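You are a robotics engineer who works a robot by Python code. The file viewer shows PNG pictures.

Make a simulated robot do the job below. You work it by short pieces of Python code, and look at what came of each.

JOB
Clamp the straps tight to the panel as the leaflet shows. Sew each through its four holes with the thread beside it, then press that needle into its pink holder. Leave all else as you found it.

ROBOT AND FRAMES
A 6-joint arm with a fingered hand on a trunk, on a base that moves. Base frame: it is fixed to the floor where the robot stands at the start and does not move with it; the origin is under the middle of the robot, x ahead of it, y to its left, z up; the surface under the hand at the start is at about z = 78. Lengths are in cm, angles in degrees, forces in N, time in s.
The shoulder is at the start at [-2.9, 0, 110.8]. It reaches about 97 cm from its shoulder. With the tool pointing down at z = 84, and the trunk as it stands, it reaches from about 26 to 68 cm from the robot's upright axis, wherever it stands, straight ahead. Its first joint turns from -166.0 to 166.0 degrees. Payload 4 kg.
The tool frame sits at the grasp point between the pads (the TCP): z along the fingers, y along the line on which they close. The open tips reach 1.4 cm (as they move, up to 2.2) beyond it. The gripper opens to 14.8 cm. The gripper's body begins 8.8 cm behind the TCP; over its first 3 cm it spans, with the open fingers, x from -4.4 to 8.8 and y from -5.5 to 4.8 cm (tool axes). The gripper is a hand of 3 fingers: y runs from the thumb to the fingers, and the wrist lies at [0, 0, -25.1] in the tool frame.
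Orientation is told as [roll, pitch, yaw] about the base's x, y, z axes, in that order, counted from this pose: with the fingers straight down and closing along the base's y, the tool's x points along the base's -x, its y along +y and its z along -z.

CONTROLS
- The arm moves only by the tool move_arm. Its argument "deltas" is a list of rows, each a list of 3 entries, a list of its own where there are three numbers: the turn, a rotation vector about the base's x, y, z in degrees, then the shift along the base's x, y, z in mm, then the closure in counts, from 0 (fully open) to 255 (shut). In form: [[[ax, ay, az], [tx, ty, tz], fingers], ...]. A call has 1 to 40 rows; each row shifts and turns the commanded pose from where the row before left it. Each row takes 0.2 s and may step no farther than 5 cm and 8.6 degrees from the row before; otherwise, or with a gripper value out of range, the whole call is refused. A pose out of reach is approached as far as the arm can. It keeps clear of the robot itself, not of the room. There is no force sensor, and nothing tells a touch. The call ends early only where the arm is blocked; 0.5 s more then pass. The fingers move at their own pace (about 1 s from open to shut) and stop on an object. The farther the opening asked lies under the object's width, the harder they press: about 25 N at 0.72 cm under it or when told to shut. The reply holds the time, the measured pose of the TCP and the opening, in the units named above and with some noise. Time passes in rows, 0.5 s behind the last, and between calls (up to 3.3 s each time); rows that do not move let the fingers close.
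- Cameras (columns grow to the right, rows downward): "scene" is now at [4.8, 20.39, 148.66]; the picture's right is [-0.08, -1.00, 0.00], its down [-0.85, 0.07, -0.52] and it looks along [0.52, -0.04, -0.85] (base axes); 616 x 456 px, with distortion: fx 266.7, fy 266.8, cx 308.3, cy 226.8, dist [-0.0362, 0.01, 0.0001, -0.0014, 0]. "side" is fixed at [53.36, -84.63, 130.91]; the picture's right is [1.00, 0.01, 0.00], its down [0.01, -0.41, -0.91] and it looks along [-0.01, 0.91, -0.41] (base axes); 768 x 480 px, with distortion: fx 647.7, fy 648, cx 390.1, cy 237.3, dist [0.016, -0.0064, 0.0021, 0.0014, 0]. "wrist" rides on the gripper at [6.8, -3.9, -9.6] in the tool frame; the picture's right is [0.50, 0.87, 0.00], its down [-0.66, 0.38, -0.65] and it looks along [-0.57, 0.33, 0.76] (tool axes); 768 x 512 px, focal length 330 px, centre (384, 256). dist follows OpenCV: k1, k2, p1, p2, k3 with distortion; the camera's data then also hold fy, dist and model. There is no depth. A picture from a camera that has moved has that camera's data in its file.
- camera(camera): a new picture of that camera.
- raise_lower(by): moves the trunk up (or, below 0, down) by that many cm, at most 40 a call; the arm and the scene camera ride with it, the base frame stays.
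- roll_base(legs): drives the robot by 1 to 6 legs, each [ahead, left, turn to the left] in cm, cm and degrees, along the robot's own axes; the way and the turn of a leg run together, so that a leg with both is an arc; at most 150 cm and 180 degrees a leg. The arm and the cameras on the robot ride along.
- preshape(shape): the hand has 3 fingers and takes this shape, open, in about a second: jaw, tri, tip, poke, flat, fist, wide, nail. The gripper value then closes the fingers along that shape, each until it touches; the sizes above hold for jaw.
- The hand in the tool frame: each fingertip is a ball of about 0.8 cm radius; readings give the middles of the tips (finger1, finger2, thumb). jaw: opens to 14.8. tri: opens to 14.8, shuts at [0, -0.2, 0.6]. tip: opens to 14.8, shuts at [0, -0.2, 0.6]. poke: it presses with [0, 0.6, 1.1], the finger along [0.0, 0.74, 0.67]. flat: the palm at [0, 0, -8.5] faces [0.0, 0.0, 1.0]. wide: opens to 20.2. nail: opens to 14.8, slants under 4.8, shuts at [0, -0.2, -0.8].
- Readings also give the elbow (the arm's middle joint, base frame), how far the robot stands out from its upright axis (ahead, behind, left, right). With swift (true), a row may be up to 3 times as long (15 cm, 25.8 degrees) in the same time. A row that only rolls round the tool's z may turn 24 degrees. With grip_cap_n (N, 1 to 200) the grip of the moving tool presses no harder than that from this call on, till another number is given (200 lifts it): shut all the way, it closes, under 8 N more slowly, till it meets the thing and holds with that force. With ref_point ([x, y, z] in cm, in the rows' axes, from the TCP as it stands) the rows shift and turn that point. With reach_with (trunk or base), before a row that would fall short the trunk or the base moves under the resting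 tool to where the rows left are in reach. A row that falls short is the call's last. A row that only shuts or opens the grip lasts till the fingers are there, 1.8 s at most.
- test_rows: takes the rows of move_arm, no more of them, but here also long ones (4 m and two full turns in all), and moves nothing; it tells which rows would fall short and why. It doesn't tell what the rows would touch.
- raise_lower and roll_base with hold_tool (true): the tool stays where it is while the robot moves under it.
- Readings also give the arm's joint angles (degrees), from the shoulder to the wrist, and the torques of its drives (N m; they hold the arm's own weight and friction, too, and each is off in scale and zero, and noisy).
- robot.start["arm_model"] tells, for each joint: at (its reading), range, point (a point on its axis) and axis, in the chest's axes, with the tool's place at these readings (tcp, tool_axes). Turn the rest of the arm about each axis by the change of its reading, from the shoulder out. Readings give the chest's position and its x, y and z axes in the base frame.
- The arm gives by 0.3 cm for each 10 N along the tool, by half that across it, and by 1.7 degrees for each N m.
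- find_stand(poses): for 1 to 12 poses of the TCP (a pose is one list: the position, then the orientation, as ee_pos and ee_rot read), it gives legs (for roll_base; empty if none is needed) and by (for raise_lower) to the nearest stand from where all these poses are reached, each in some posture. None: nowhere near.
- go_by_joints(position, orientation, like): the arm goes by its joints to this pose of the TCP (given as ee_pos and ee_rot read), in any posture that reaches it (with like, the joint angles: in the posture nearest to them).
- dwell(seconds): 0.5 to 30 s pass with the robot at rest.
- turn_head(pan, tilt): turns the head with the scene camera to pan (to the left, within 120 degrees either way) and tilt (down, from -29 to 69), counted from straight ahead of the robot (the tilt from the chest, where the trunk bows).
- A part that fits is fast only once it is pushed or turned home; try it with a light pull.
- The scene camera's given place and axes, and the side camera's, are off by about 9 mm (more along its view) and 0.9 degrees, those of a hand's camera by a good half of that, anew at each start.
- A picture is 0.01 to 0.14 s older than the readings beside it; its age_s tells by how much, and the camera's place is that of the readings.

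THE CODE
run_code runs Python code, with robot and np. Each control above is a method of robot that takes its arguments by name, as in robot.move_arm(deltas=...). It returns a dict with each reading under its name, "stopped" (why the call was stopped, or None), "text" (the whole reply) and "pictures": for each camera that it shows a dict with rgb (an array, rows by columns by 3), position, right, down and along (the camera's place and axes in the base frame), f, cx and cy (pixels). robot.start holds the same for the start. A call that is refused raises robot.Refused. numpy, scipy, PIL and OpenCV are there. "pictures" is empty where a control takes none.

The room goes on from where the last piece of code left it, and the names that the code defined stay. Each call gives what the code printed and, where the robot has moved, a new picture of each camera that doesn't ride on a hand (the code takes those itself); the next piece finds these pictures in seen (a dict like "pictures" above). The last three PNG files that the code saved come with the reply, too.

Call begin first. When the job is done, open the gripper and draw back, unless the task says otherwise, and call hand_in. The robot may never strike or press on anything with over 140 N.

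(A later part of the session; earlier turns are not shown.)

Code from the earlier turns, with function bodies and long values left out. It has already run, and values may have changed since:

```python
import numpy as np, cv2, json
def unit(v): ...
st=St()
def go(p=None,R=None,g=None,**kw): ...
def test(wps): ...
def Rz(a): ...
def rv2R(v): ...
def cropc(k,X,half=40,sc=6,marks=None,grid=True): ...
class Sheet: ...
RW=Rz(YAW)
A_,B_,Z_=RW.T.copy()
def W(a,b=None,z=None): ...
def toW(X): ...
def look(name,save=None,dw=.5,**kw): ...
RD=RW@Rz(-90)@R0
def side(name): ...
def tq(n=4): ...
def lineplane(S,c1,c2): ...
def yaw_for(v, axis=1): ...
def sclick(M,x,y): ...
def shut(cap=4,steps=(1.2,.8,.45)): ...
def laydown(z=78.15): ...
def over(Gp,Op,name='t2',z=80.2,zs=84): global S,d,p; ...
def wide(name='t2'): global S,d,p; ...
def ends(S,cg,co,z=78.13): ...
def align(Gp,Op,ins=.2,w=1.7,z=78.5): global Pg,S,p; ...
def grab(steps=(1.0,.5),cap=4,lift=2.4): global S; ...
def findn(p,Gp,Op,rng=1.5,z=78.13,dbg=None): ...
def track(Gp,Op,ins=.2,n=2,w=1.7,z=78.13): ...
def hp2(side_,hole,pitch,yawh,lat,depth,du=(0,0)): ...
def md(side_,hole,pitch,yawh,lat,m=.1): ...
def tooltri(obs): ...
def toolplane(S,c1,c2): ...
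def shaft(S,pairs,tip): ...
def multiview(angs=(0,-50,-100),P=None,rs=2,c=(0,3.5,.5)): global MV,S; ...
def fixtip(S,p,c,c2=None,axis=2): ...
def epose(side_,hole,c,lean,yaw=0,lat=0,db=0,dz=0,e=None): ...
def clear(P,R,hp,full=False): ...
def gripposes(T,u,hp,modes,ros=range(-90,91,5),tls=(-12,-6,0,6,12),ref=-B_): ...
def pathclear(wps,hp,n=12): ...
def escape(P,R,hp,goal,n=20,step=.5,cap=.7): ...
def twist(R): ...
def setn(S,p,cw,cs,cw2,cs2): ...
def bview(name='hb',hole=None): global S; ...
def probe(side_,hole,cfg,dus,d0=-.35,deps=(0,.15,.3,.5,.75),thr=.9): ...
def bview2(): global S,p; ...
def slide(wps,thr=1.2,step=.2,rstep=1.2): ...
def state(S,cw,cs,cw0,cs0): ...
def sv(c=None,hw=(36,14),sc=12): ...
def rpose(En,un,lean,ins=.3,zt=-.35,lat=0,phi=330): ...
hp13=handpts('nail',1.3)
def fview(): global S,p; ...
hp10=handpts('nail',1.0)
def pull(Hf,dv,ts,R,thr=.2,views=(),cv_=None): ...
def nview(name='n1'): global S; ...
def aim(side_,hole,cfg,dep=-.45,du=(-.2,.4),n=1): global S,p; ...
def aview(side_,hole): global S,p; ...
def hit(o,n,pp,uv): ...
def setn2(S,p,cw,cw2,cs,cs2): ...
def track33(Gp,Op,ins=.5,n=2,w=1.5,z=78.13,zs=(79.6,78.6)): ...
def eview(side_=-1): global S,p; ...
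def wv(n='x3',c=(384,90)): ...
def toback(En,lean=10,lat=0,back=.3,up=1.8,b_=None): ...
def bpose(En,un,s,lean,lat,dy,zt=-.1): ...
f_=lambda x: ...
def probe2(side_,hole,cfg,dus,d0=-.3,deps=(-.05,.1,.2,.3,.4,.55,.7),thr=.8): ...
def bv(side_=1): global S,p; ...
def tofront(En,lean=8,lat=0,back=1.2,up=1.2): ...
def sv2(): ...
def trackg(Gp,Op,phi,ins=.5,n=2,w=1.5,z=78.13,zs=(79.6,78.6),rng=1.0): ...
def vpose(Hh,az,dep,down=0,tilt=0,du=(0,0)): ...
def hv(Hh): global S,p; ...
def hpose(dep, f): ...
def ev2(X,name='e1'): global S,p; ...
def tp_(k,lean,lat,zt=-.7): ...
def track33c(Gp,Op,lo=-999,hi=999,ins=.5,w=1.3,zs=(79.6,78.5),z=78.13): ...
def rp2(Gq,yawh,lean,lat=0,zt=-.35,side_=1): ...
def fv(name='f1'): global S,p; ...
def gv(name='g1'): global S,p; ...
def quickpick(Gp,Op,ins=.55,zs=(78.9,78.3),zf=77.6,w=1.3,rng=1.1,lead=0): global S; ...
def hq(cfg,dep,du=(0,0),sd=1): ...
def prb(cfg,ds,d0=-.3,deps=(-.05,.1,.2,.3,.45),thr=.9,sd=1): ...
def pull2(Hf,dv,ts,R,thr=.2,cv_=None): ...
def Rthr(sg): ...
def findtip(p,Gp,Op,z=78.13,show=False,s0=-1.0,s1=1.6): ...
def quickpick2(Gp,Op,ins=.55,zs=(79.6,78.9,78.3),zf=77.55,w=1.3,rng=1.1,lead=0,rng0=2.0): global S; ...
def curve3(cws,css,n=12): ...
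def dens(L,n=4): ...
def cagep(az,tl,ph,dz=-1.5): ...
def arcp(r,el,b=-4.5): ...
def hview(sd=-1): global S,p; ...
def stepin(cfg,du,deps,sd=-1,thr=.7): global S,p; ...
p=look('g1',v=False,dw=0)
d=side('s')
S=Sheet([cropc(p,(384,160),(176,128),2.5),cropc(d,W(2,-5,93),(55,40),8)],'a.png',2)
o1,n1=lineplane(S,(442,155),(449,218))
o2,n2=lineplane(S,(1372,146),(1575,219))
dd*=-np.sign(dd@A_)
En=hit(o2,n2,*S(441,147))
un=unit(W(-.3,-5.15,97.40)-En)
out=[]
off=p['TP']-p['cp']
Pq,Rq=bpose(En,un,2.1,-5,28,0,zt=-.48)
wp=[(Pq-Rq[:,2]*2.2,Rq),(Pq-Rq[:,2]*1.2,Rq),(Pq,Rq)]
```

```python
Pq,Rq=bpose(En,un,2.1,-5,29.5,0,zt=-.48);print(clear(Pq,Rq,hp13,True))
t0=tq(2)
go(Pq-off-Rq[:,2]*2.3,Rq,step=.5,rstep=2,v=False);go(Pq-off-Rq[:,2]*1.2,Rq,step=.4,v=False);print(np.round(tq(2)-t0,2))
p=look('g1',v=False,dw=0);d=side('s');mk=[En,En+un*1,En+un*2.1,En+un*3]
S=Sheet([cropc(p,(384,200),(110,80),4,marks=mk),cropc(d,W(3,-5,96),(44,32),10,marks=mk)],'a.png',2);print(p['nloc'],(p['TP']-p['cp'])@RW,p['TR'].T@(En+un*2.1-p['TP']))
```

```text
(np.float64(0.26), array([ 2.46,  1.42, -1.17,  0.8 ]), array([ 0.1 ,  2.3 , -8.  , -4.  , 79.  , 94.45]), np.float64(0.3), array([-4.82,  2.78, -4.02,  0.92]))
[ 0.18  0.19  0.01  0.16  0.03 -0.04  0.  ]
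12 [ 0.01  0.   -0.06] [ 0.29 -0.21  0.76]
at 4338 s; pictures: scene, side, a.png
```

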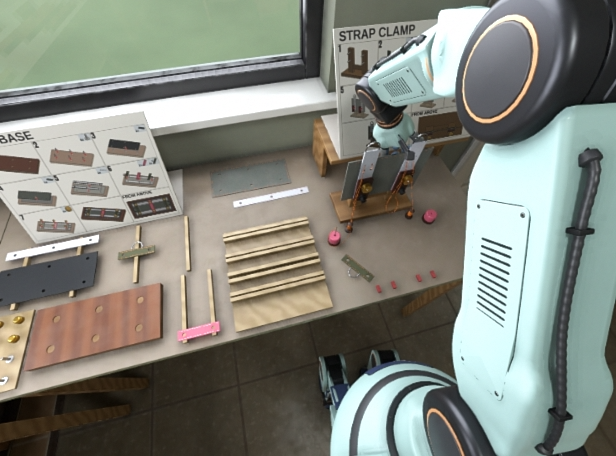

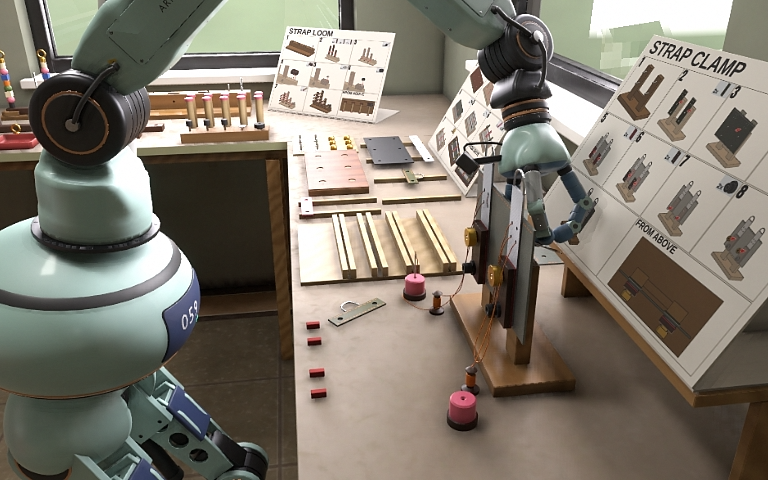

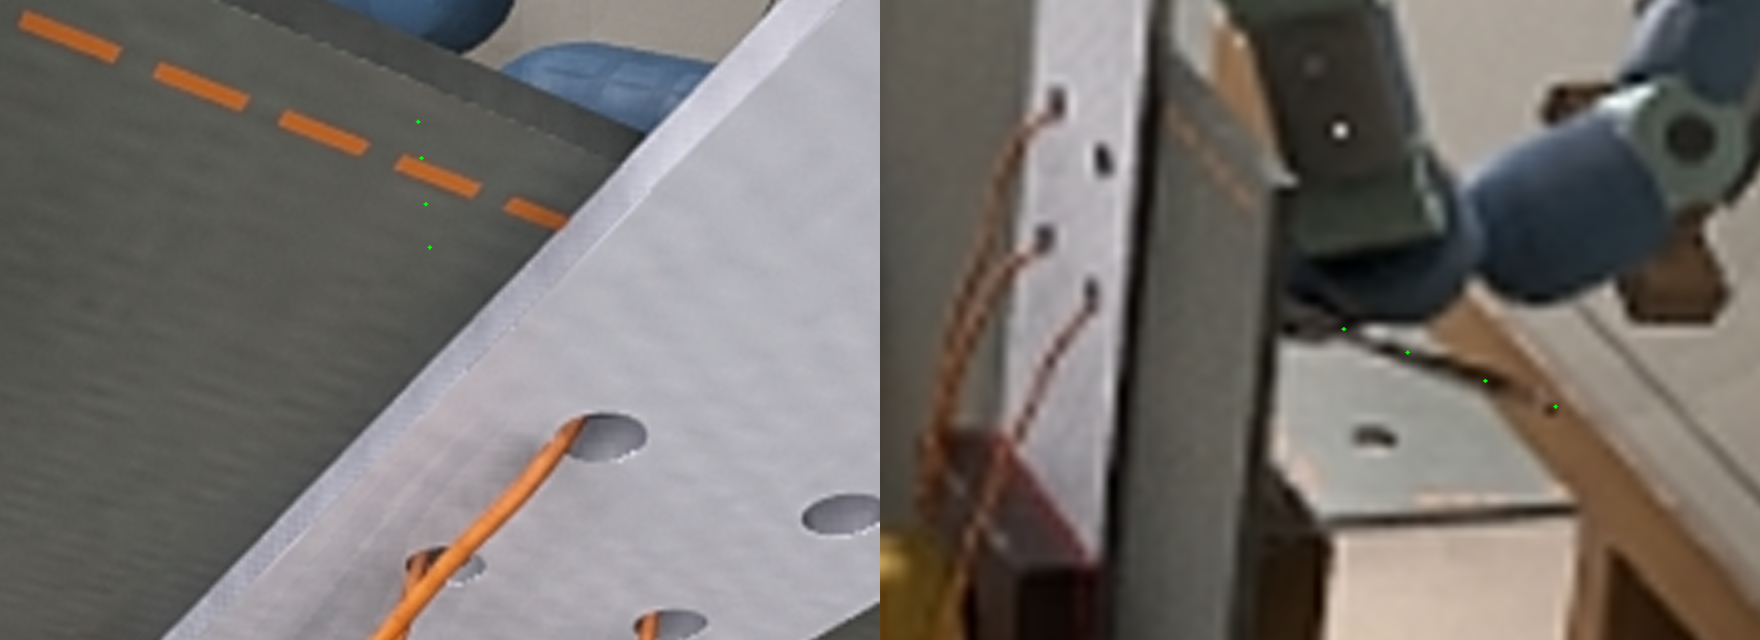

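```python
off=p['TP']-p['cp'];ims=[];t0=tq(2)
for k in (.6,0):
    go(Pq-off-Rq[:,2]*k,Rq,step=.3,v=False);print(np.round(tq(1)-t0,2));ims.append(cropc(side('s'),W(4,-5,96),(27.5,20),16,marks=[En]))
shut(5,(.8,.4));ims.append(cropc(side('s'),W(4,-5,96),(27.5,20),16,marks=[En]));print(np.round(tq(1)-t0,2))
go(st.p+A_*.1+Z_*.5,step=.15,v=False);ims.append(cropc(side('s'),W(4,-5,96),(27.5,20),16,marks=[En]));print(np.round(tq(1)-t0,2),st.last['fingertips'])
S=Sheet(ims,'a.png',2)
```

```text
[ 0.13 -0.42  0.03  0.11  0.04  0.04  0.02]
[ 0.08 -0.3  -0.11  0.22 -0.01  0.02 -0.01]
0.01 [[0.84, 0.43, -0.68], [-0.56, 0.26, -0.67], [-0.06, -1.05, -0.8]]
[ 0.12  0.3  -0.4   1.38  0.17  0.24  0.02]
[ 0.07  0.07 -0.13  0.07 -0.02  0.02 -0.  ] [[0.75, 0.26, -0.74], [-0.61, 0.3, -0.77], [-0.02, -0.96, -0.84]]
at 4346 s; pictures: scene, side, a.png
```

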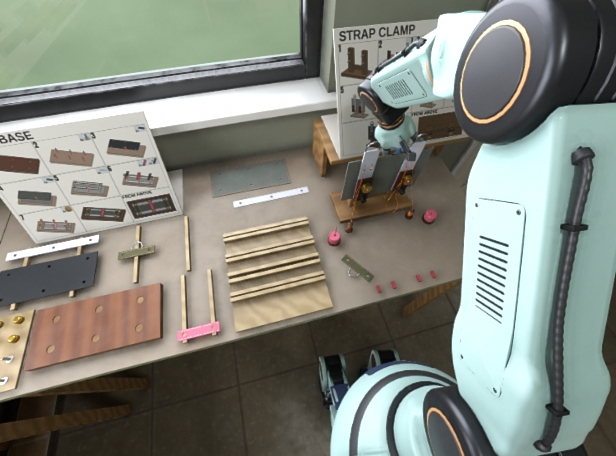

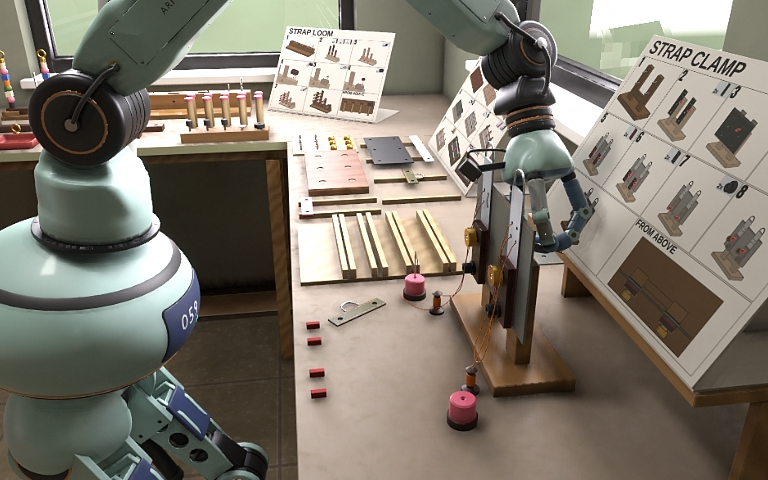

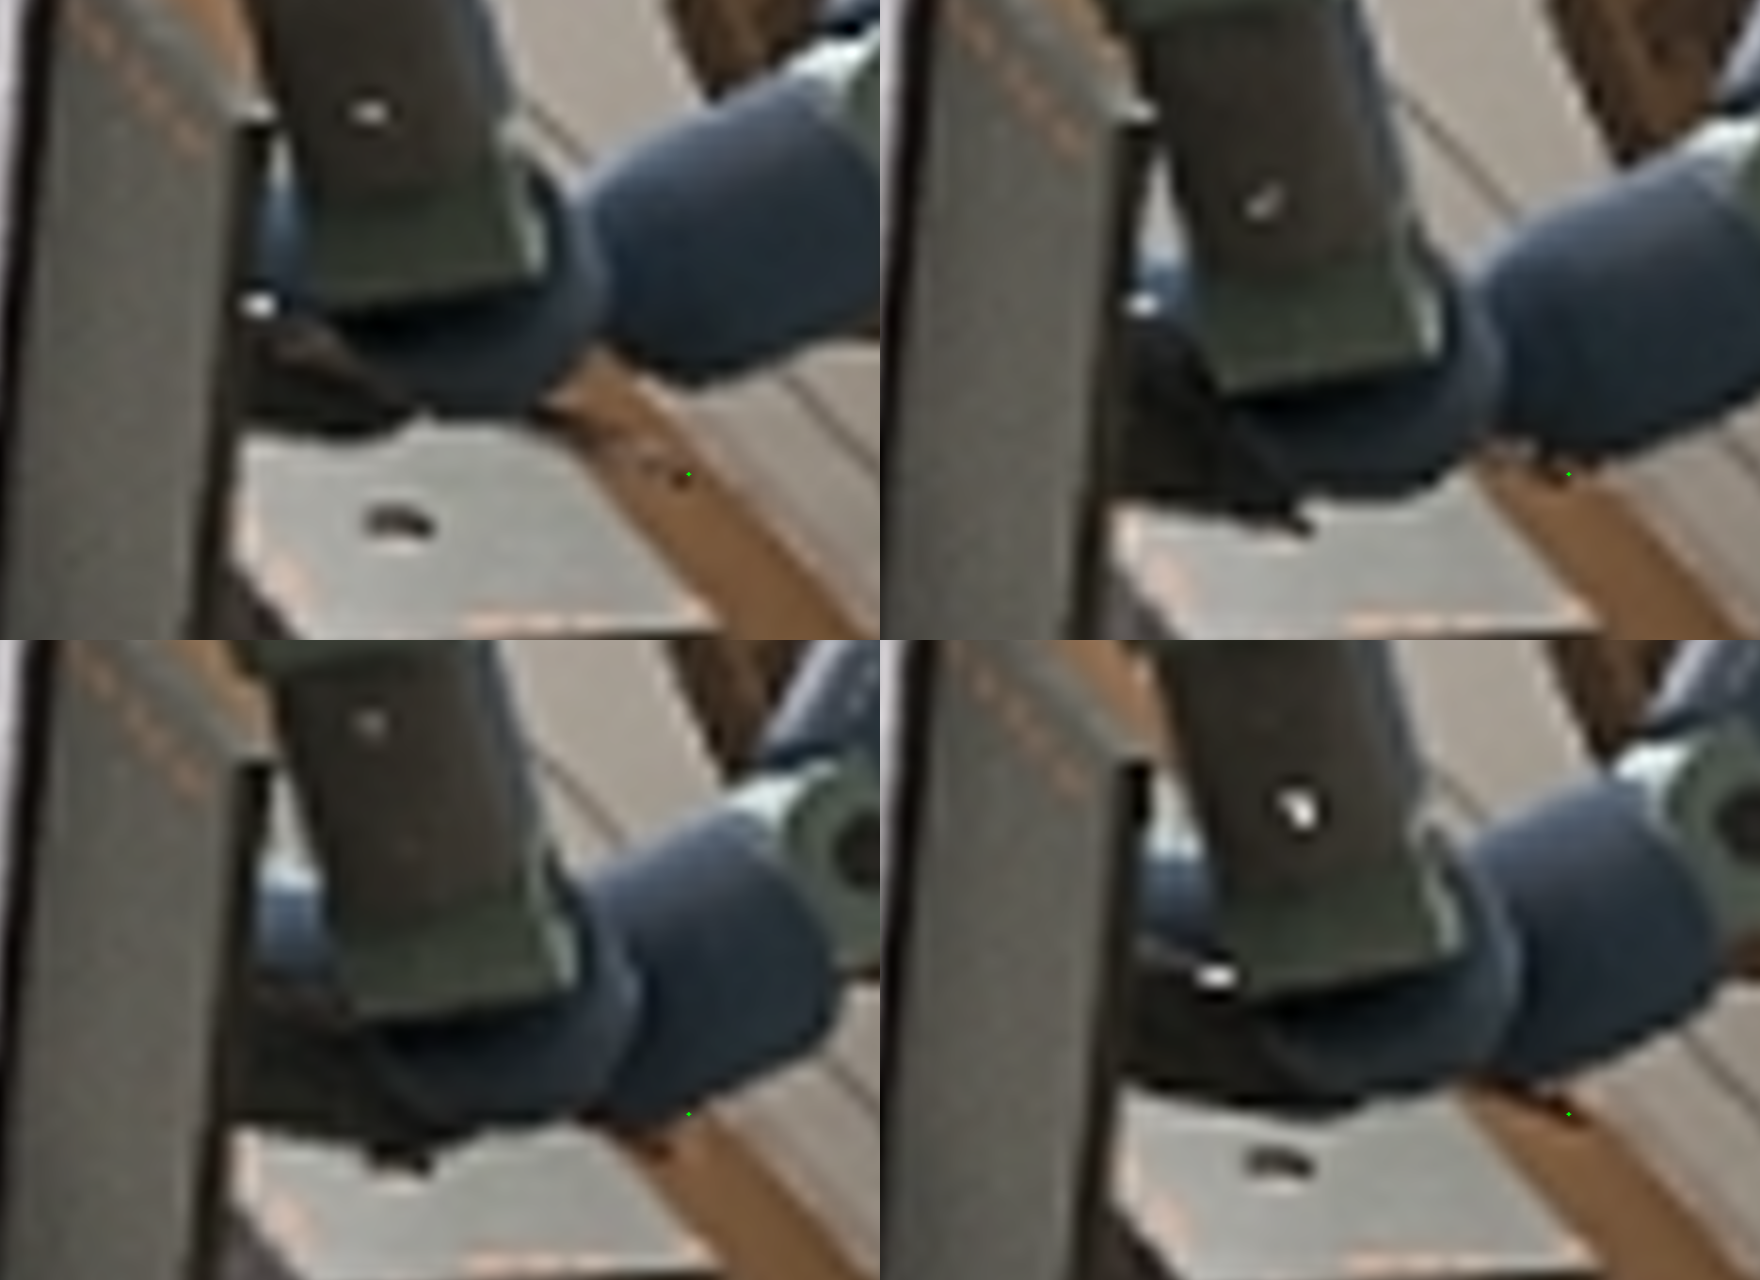

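```python
go(st.p+A_*.25+Z_*.6,step=.15,v=False);d=side('s');print(np.round(tq(1)-t0,2),st.last['fingertips']);p=look('g1',v=False,dw=0)
S=Sheet([cropc(d,W(4,-5,96),(27.5,20),16,marks=[En]),cropc(p,(384,200),(176,128),2.5)],'a.png',2)
```

```text
[-0.18 -0.48 -0.02 -0.25  0.    0.06  0.01] [[0.75, 0.26, -0.74], [-0.61, 0.3, -0.77], [-0.02, -0.96, -0.84]]
at 4348 s; pictures: scene, side, a.png
```

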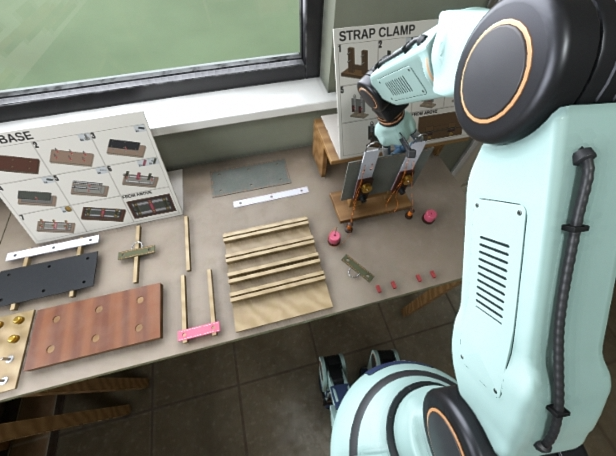

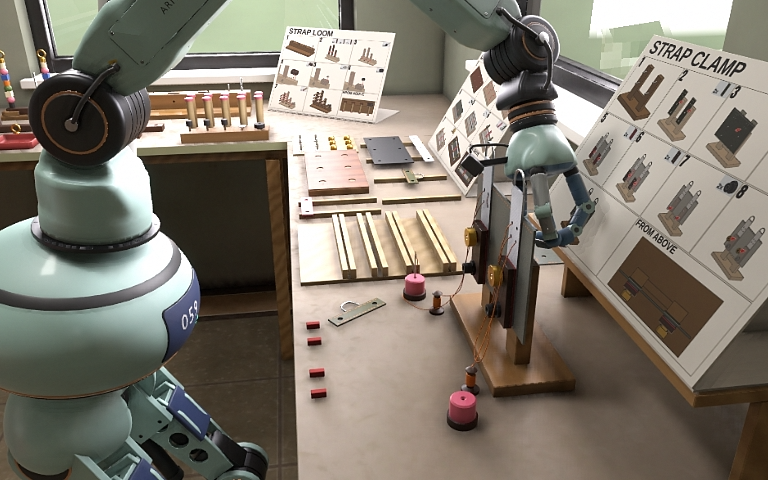

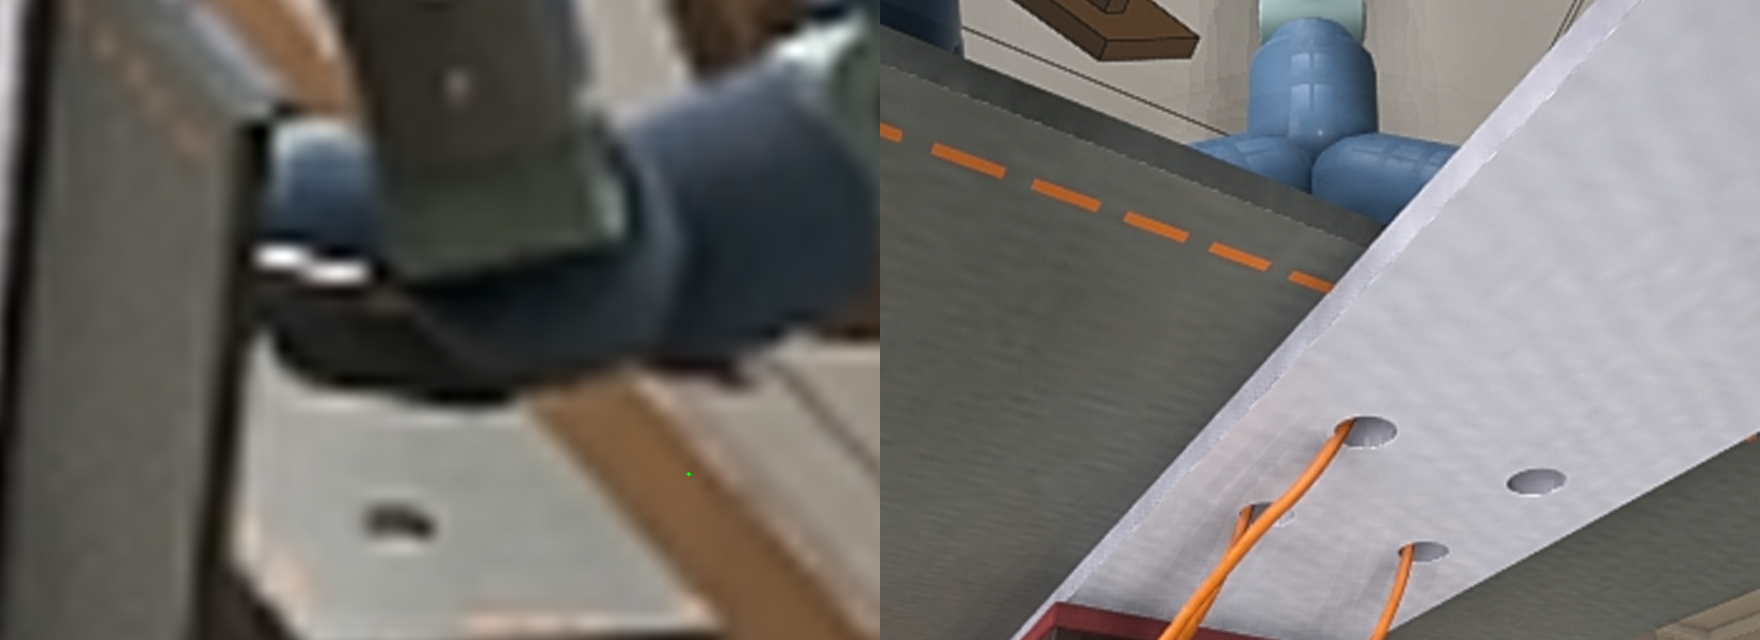

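```python
print(toW(st.p));P0_,R0_h=st.p.copy(),st.R.copy()
def lrot(a): return rv2R(B_*np.radians(a))@R0_h
wp=[(P0_+A_*.5+Z_*.55,lrot(-3)),(P0_+A_*1.0+Z_*1.0,lrot(-6)),(P0_+A_*1.6+Z_*1.7,lrot(-8)),(P0_+A_*2.6+Z_*3.6,lrot(-8))]
for w_ in wp: print(clear(*w_,hp10,True))
t0=tq(2);ims=[]
if min(pathclear(wp,hp10))>0:
    for w_ in wp:
        go(*w_,step=.2,rstep=1.2,v=False);print(np.round(tq(1)-t0,2));ims.append(cropc(side('s'),W(4,-5,97),(44,32),10))
    S=Sheet(ims,'a.png',2)
```

```text
[ 4.68 -6.   96.57]
(np.float64(0.65), array([  1.8 ,  -3.12, -10.  ,   1.3 ]), array([ -0.85,  -0.45,  -4.66,  -4.26, 104.  , 105.69]), np.float64(0.8), array([-4.73,  2.73, -4.02,  0.92]))
(np.float64(0.72), array([  1.8 ,  -3.12, -10.  ,   1.3 ]), array([ -0.85,  -0.45,  -4.77,  -4.37, 104.  , 106.02]), np.float64(0.9), array([-4.73,  2.73, -4.02,  0.92]))
(np.float64(1.06), array([  1.8 ,  -3.12, -10.  ,   1.3 ]), array([ -0.85,  -0.45,  -4.77,  -4.37, 104.  , 106.02]), np.float64(0.93), array([-4.73,  2.73, -4.02,  0.92]))
(np.float64(2.3), array([  7.3,  -4.3, -10.8,   2. ]), array([ -0.85,  -0.45,  -4.77,  -4.37, 104.  , 106.02]), np.float64(0.98), array([-4.73,  2.73, -4.02,  0.92]))
[ 0.11  0.56  0.04  0.27 -0.01 -0.09 -0.03]
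[-0.19  0.61 -0.14  0.   -0.03 -0.11  0.  ]
[ 0.24  0.67  0.15 -0.01  0.01 -0.13 -0.01]
[ 0.    0.65  0.09  0.02 -0.03 -0.17 -0.01]
at 4358 s; pictures: scene, side, a.png
```

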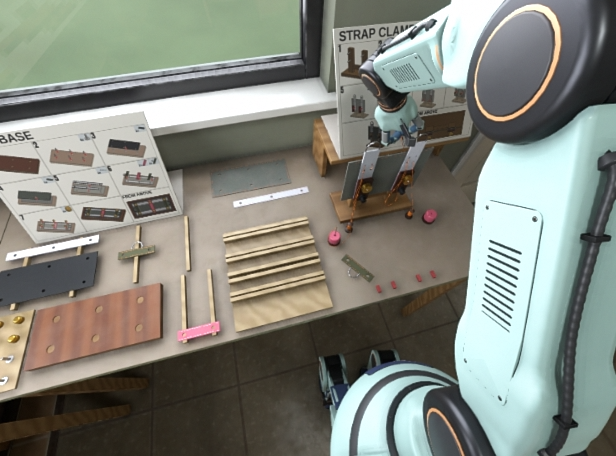

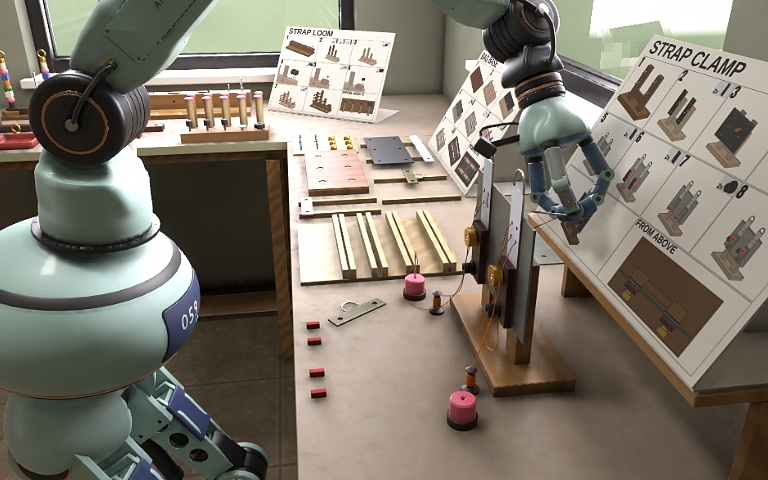

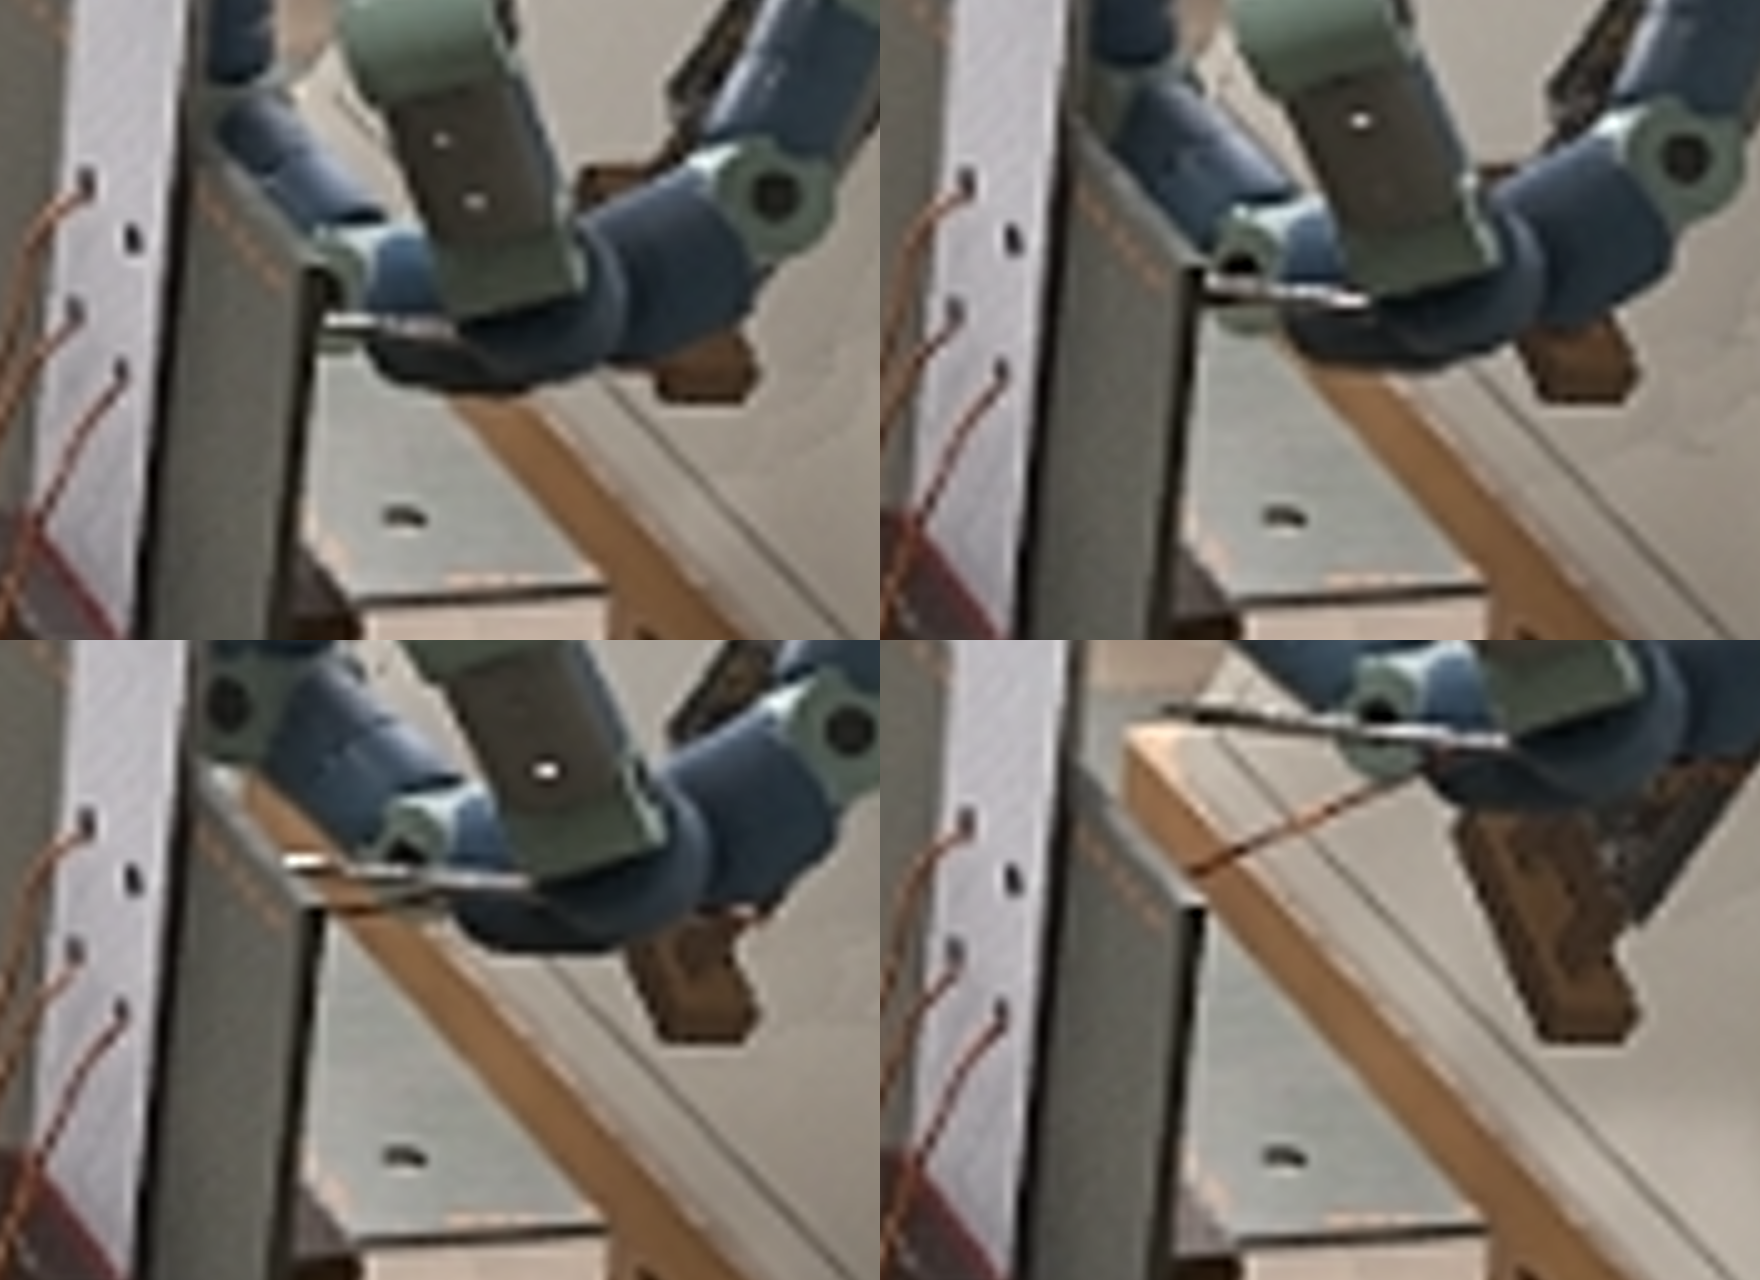

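```python
Eg=W(-.3,-11.5,98);dv=RW@unit(np.array([-.65,-.76,.05]))
wp=[(W(8.0,-7.5,104),Rz(60)@RD),(W(7.8,-15,104.3),Rz(60)@RD),(W(3,-21,104),Rz(30)@RD),(W(-3,-24,102),Rz(-45)@RD),(Eg+dv*22,Rz(-70)@RD)]
pc=pathclear(wp,hp10);print(pc,test(wp+[(Eg+dv*40,Rz(-70)@RD)]));ims=[]
if min(pc)>.3:
    for i,w_ in enumerate(wp):
        go(*w_,step=.8,rstep=4,v=False)
        if i in (1,3,4): ims.append(cropc(side('s'),W(-1,-8,93),(58.67,80),5))
    S=Sheet(ims,'a.png',3)
```

```text
[np.float64(0.98), np.float64(1.11), np.float64(1.43), np.float64(6.12), np.float64(8.62)] every row is in reach
fingertips at the last pose, as now bent (base frame): [[49.4, -50.1, 100.7], [48.3, -50.6, 100.7], [48.2, -49.4, 100.7]]
at 4373 s; pictures: scene, side, a.png
```

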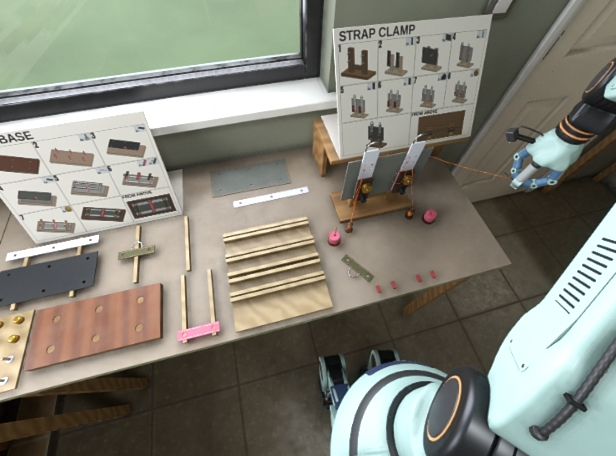

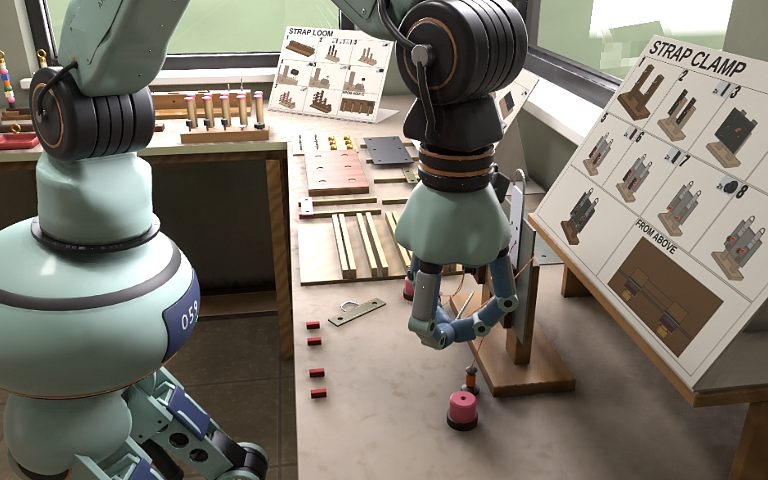

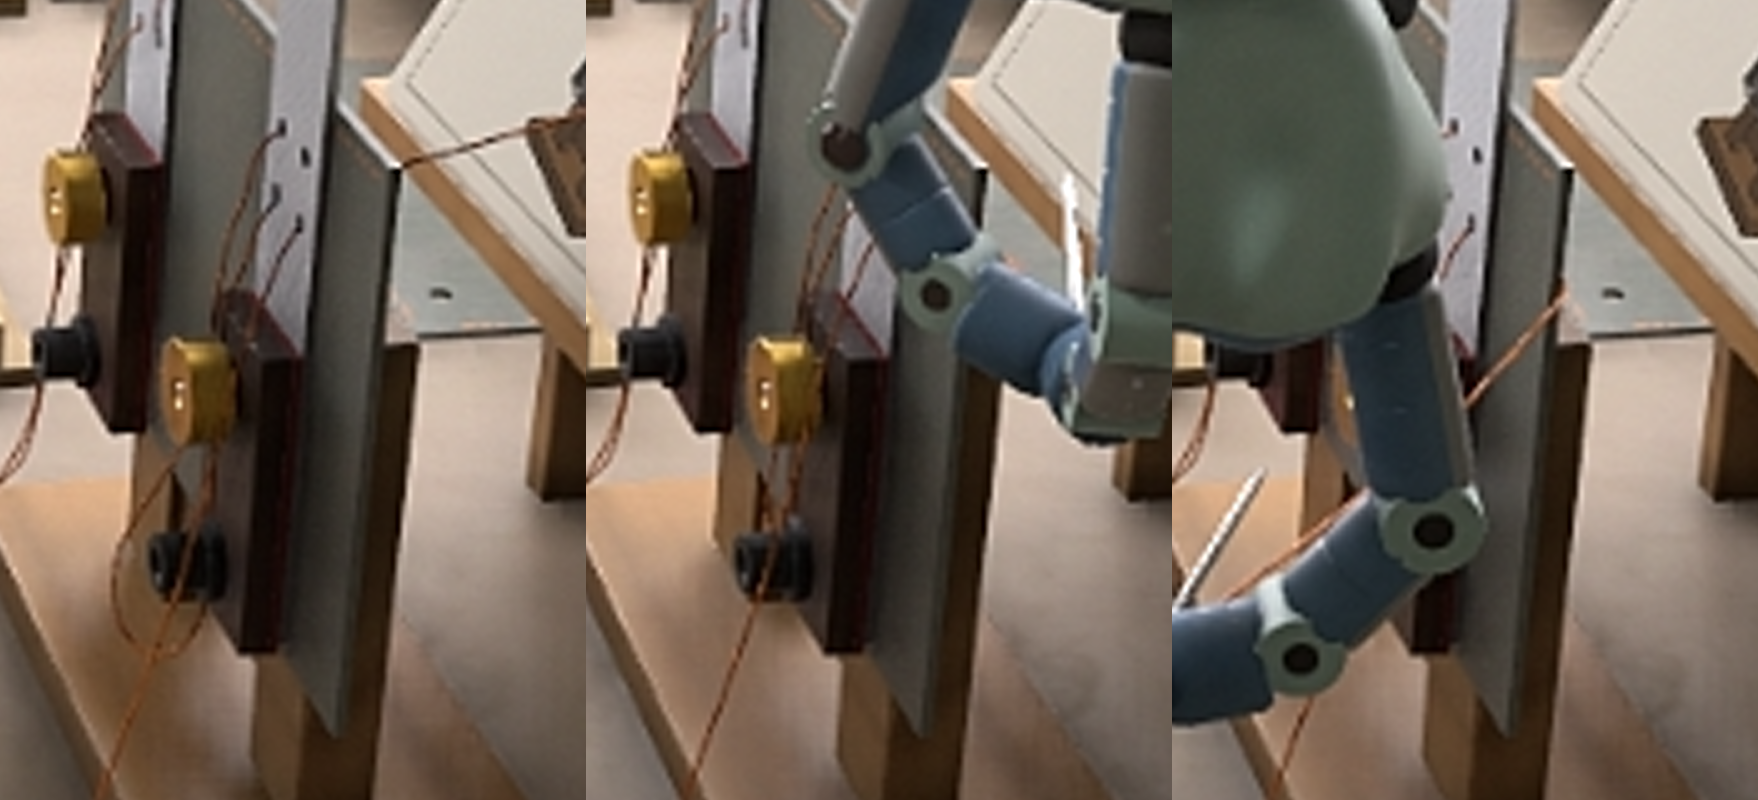

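```python
Rp=Rz(-70)@RD;fr=[];t0=None
for t_ in (28,31.5,34,35.5):
    go(Eg+dv*t_,Rp,step=.6,v=False);t=tq(2)
    if t0 is None: t0=t
    print(t_,np.round((t-t0)[3:6],2));fr.append(cropc(side('s'),W(-1.5,-6,96),(27.5,40),8))
    if np.hypot(*(t-t0)[4:6])>.25: break
S=Sheet(fr,'a.png',len(fr))
```

```text
28 [0. 0. 0.]
31.5 [ 0.02 -0.01  0.01]
34 [-0.17  0.01  0.01]
35.5 [-0.11 -0.01  0.  ]
at 4384 s; pictures: scene, side, a.png
```

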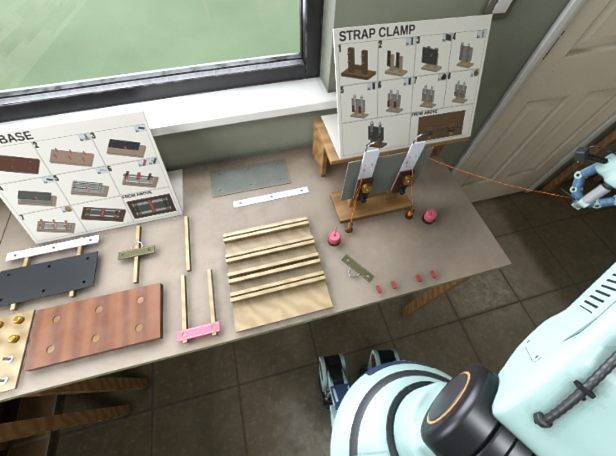

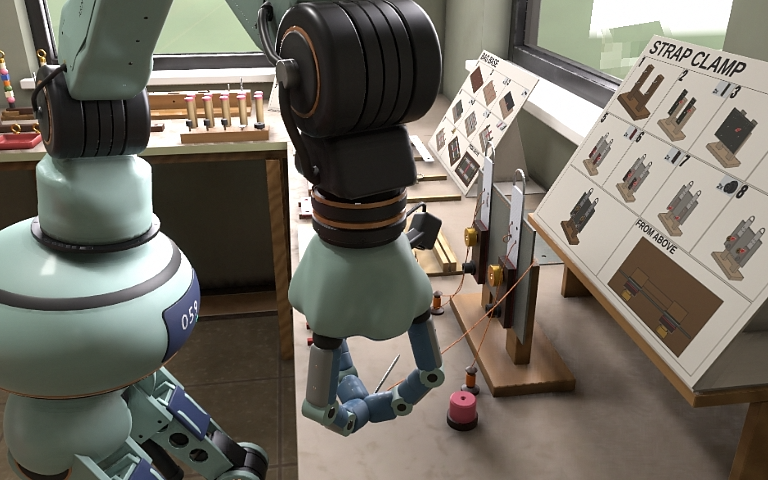

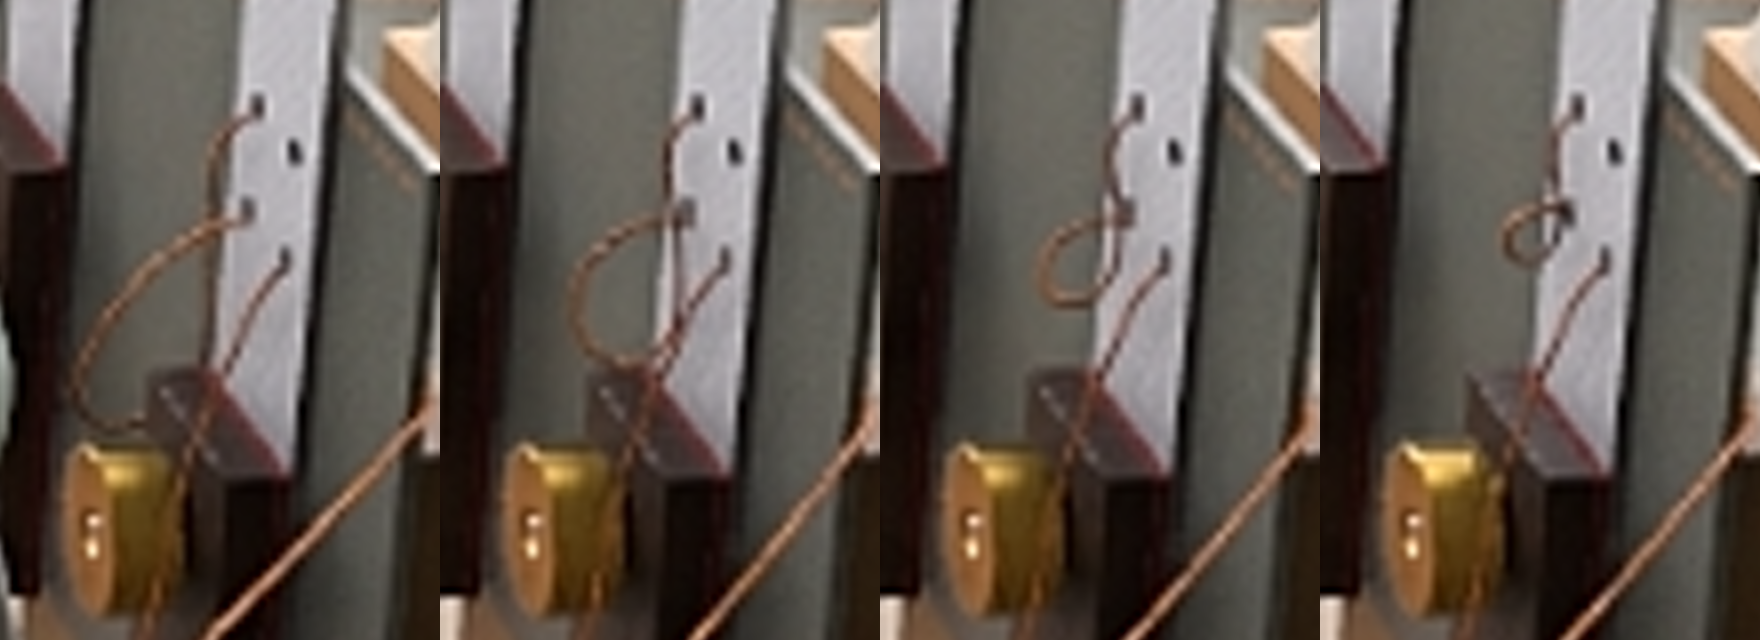

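```python
fr=[];t0=tq(3)
for t_ in (36.3,37,37.6,38.2):
    go(Eg+dv*t_,Rp,step=.35,v=False);t=tq(2)
    print(t_,np.round((t-t0)[3:6],2));fr.append(cropc(side('s'),W(-1.5,-6,97.5),(18.34,26.67),12))
    if np.hypot(*(t-t0)[4:6])>.18: break
S=Sheet(fr,'a.png',len(fr))
```

```text
36.3 [0.04 0.   0.02]
37 [ 0.14 -0.    0.01]
37.6 [-0.01 -0.03  0.  ]
38.2 [ 0.01 -0.02 -0.  ]
at 4393 s; pictures: scene, side, a.png
```

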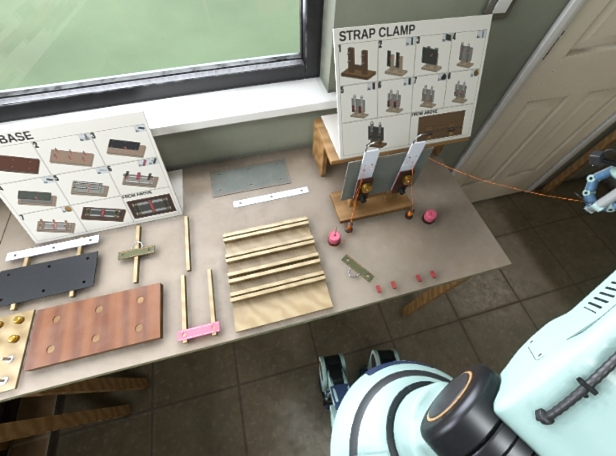

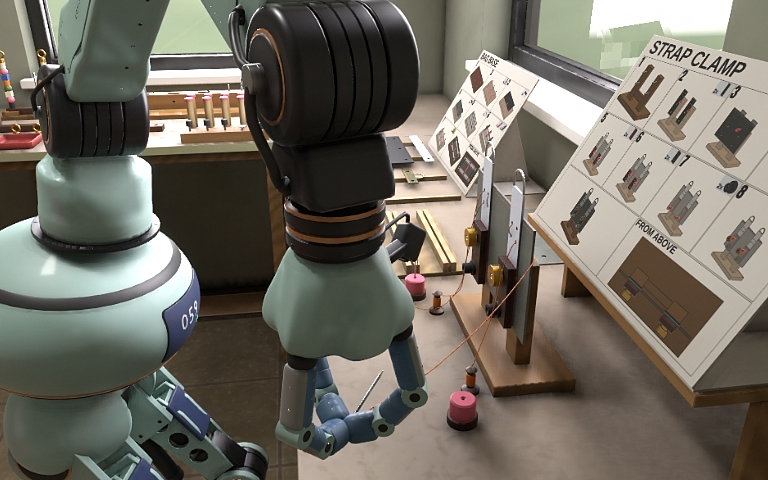

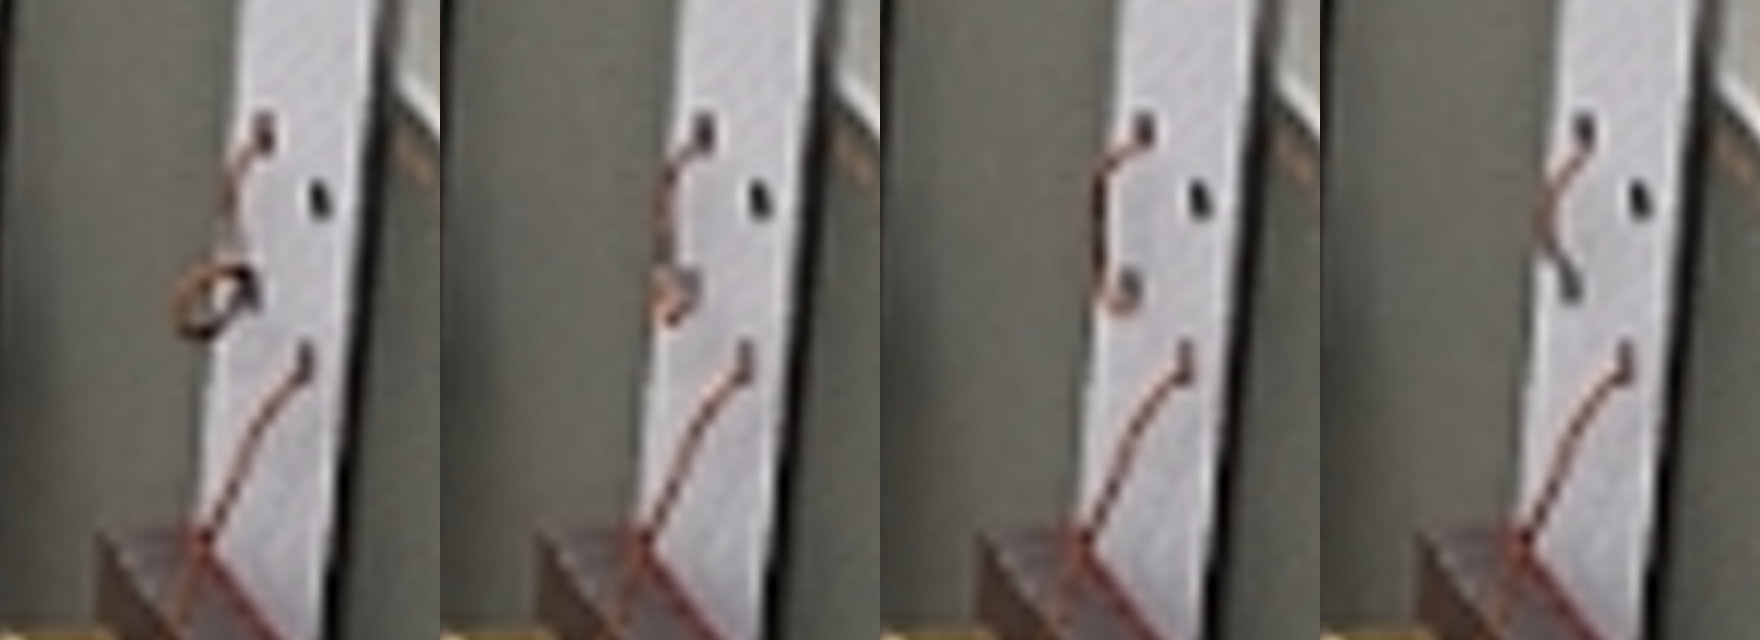

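```python
fr=[];t0=tq(3)
for t_ in (38.7,39.2,39.6):
    go(Eg+dv*t_,Rp,step=.3,v=False);t=tq(3)
    print(t_,np.round((t-t0)[3:6],2));fr.append(cropc(side('s'),W(-1.5,-6,97.5),(18.34,26.67),12))
    if np.hypot(*(t-t0)[4:6])>.1: break
go(Eg+dv*33,Rp,step=.8,v=False);p=look('g1',v=False,dw=0)
Sheet(fr,'b.png',len(fr));S=Sheet([cropc(p,(384,200),(220,160),2)],'a.png')
```

```text
38.7 [ 0.02 -0.03  0.01]
39.2 [-0.16 -0.01  0.02]
39.6 [-0.06 -0.04  0.  ]
at 4403 s; pictures: scene, side, b.png, a.png
```

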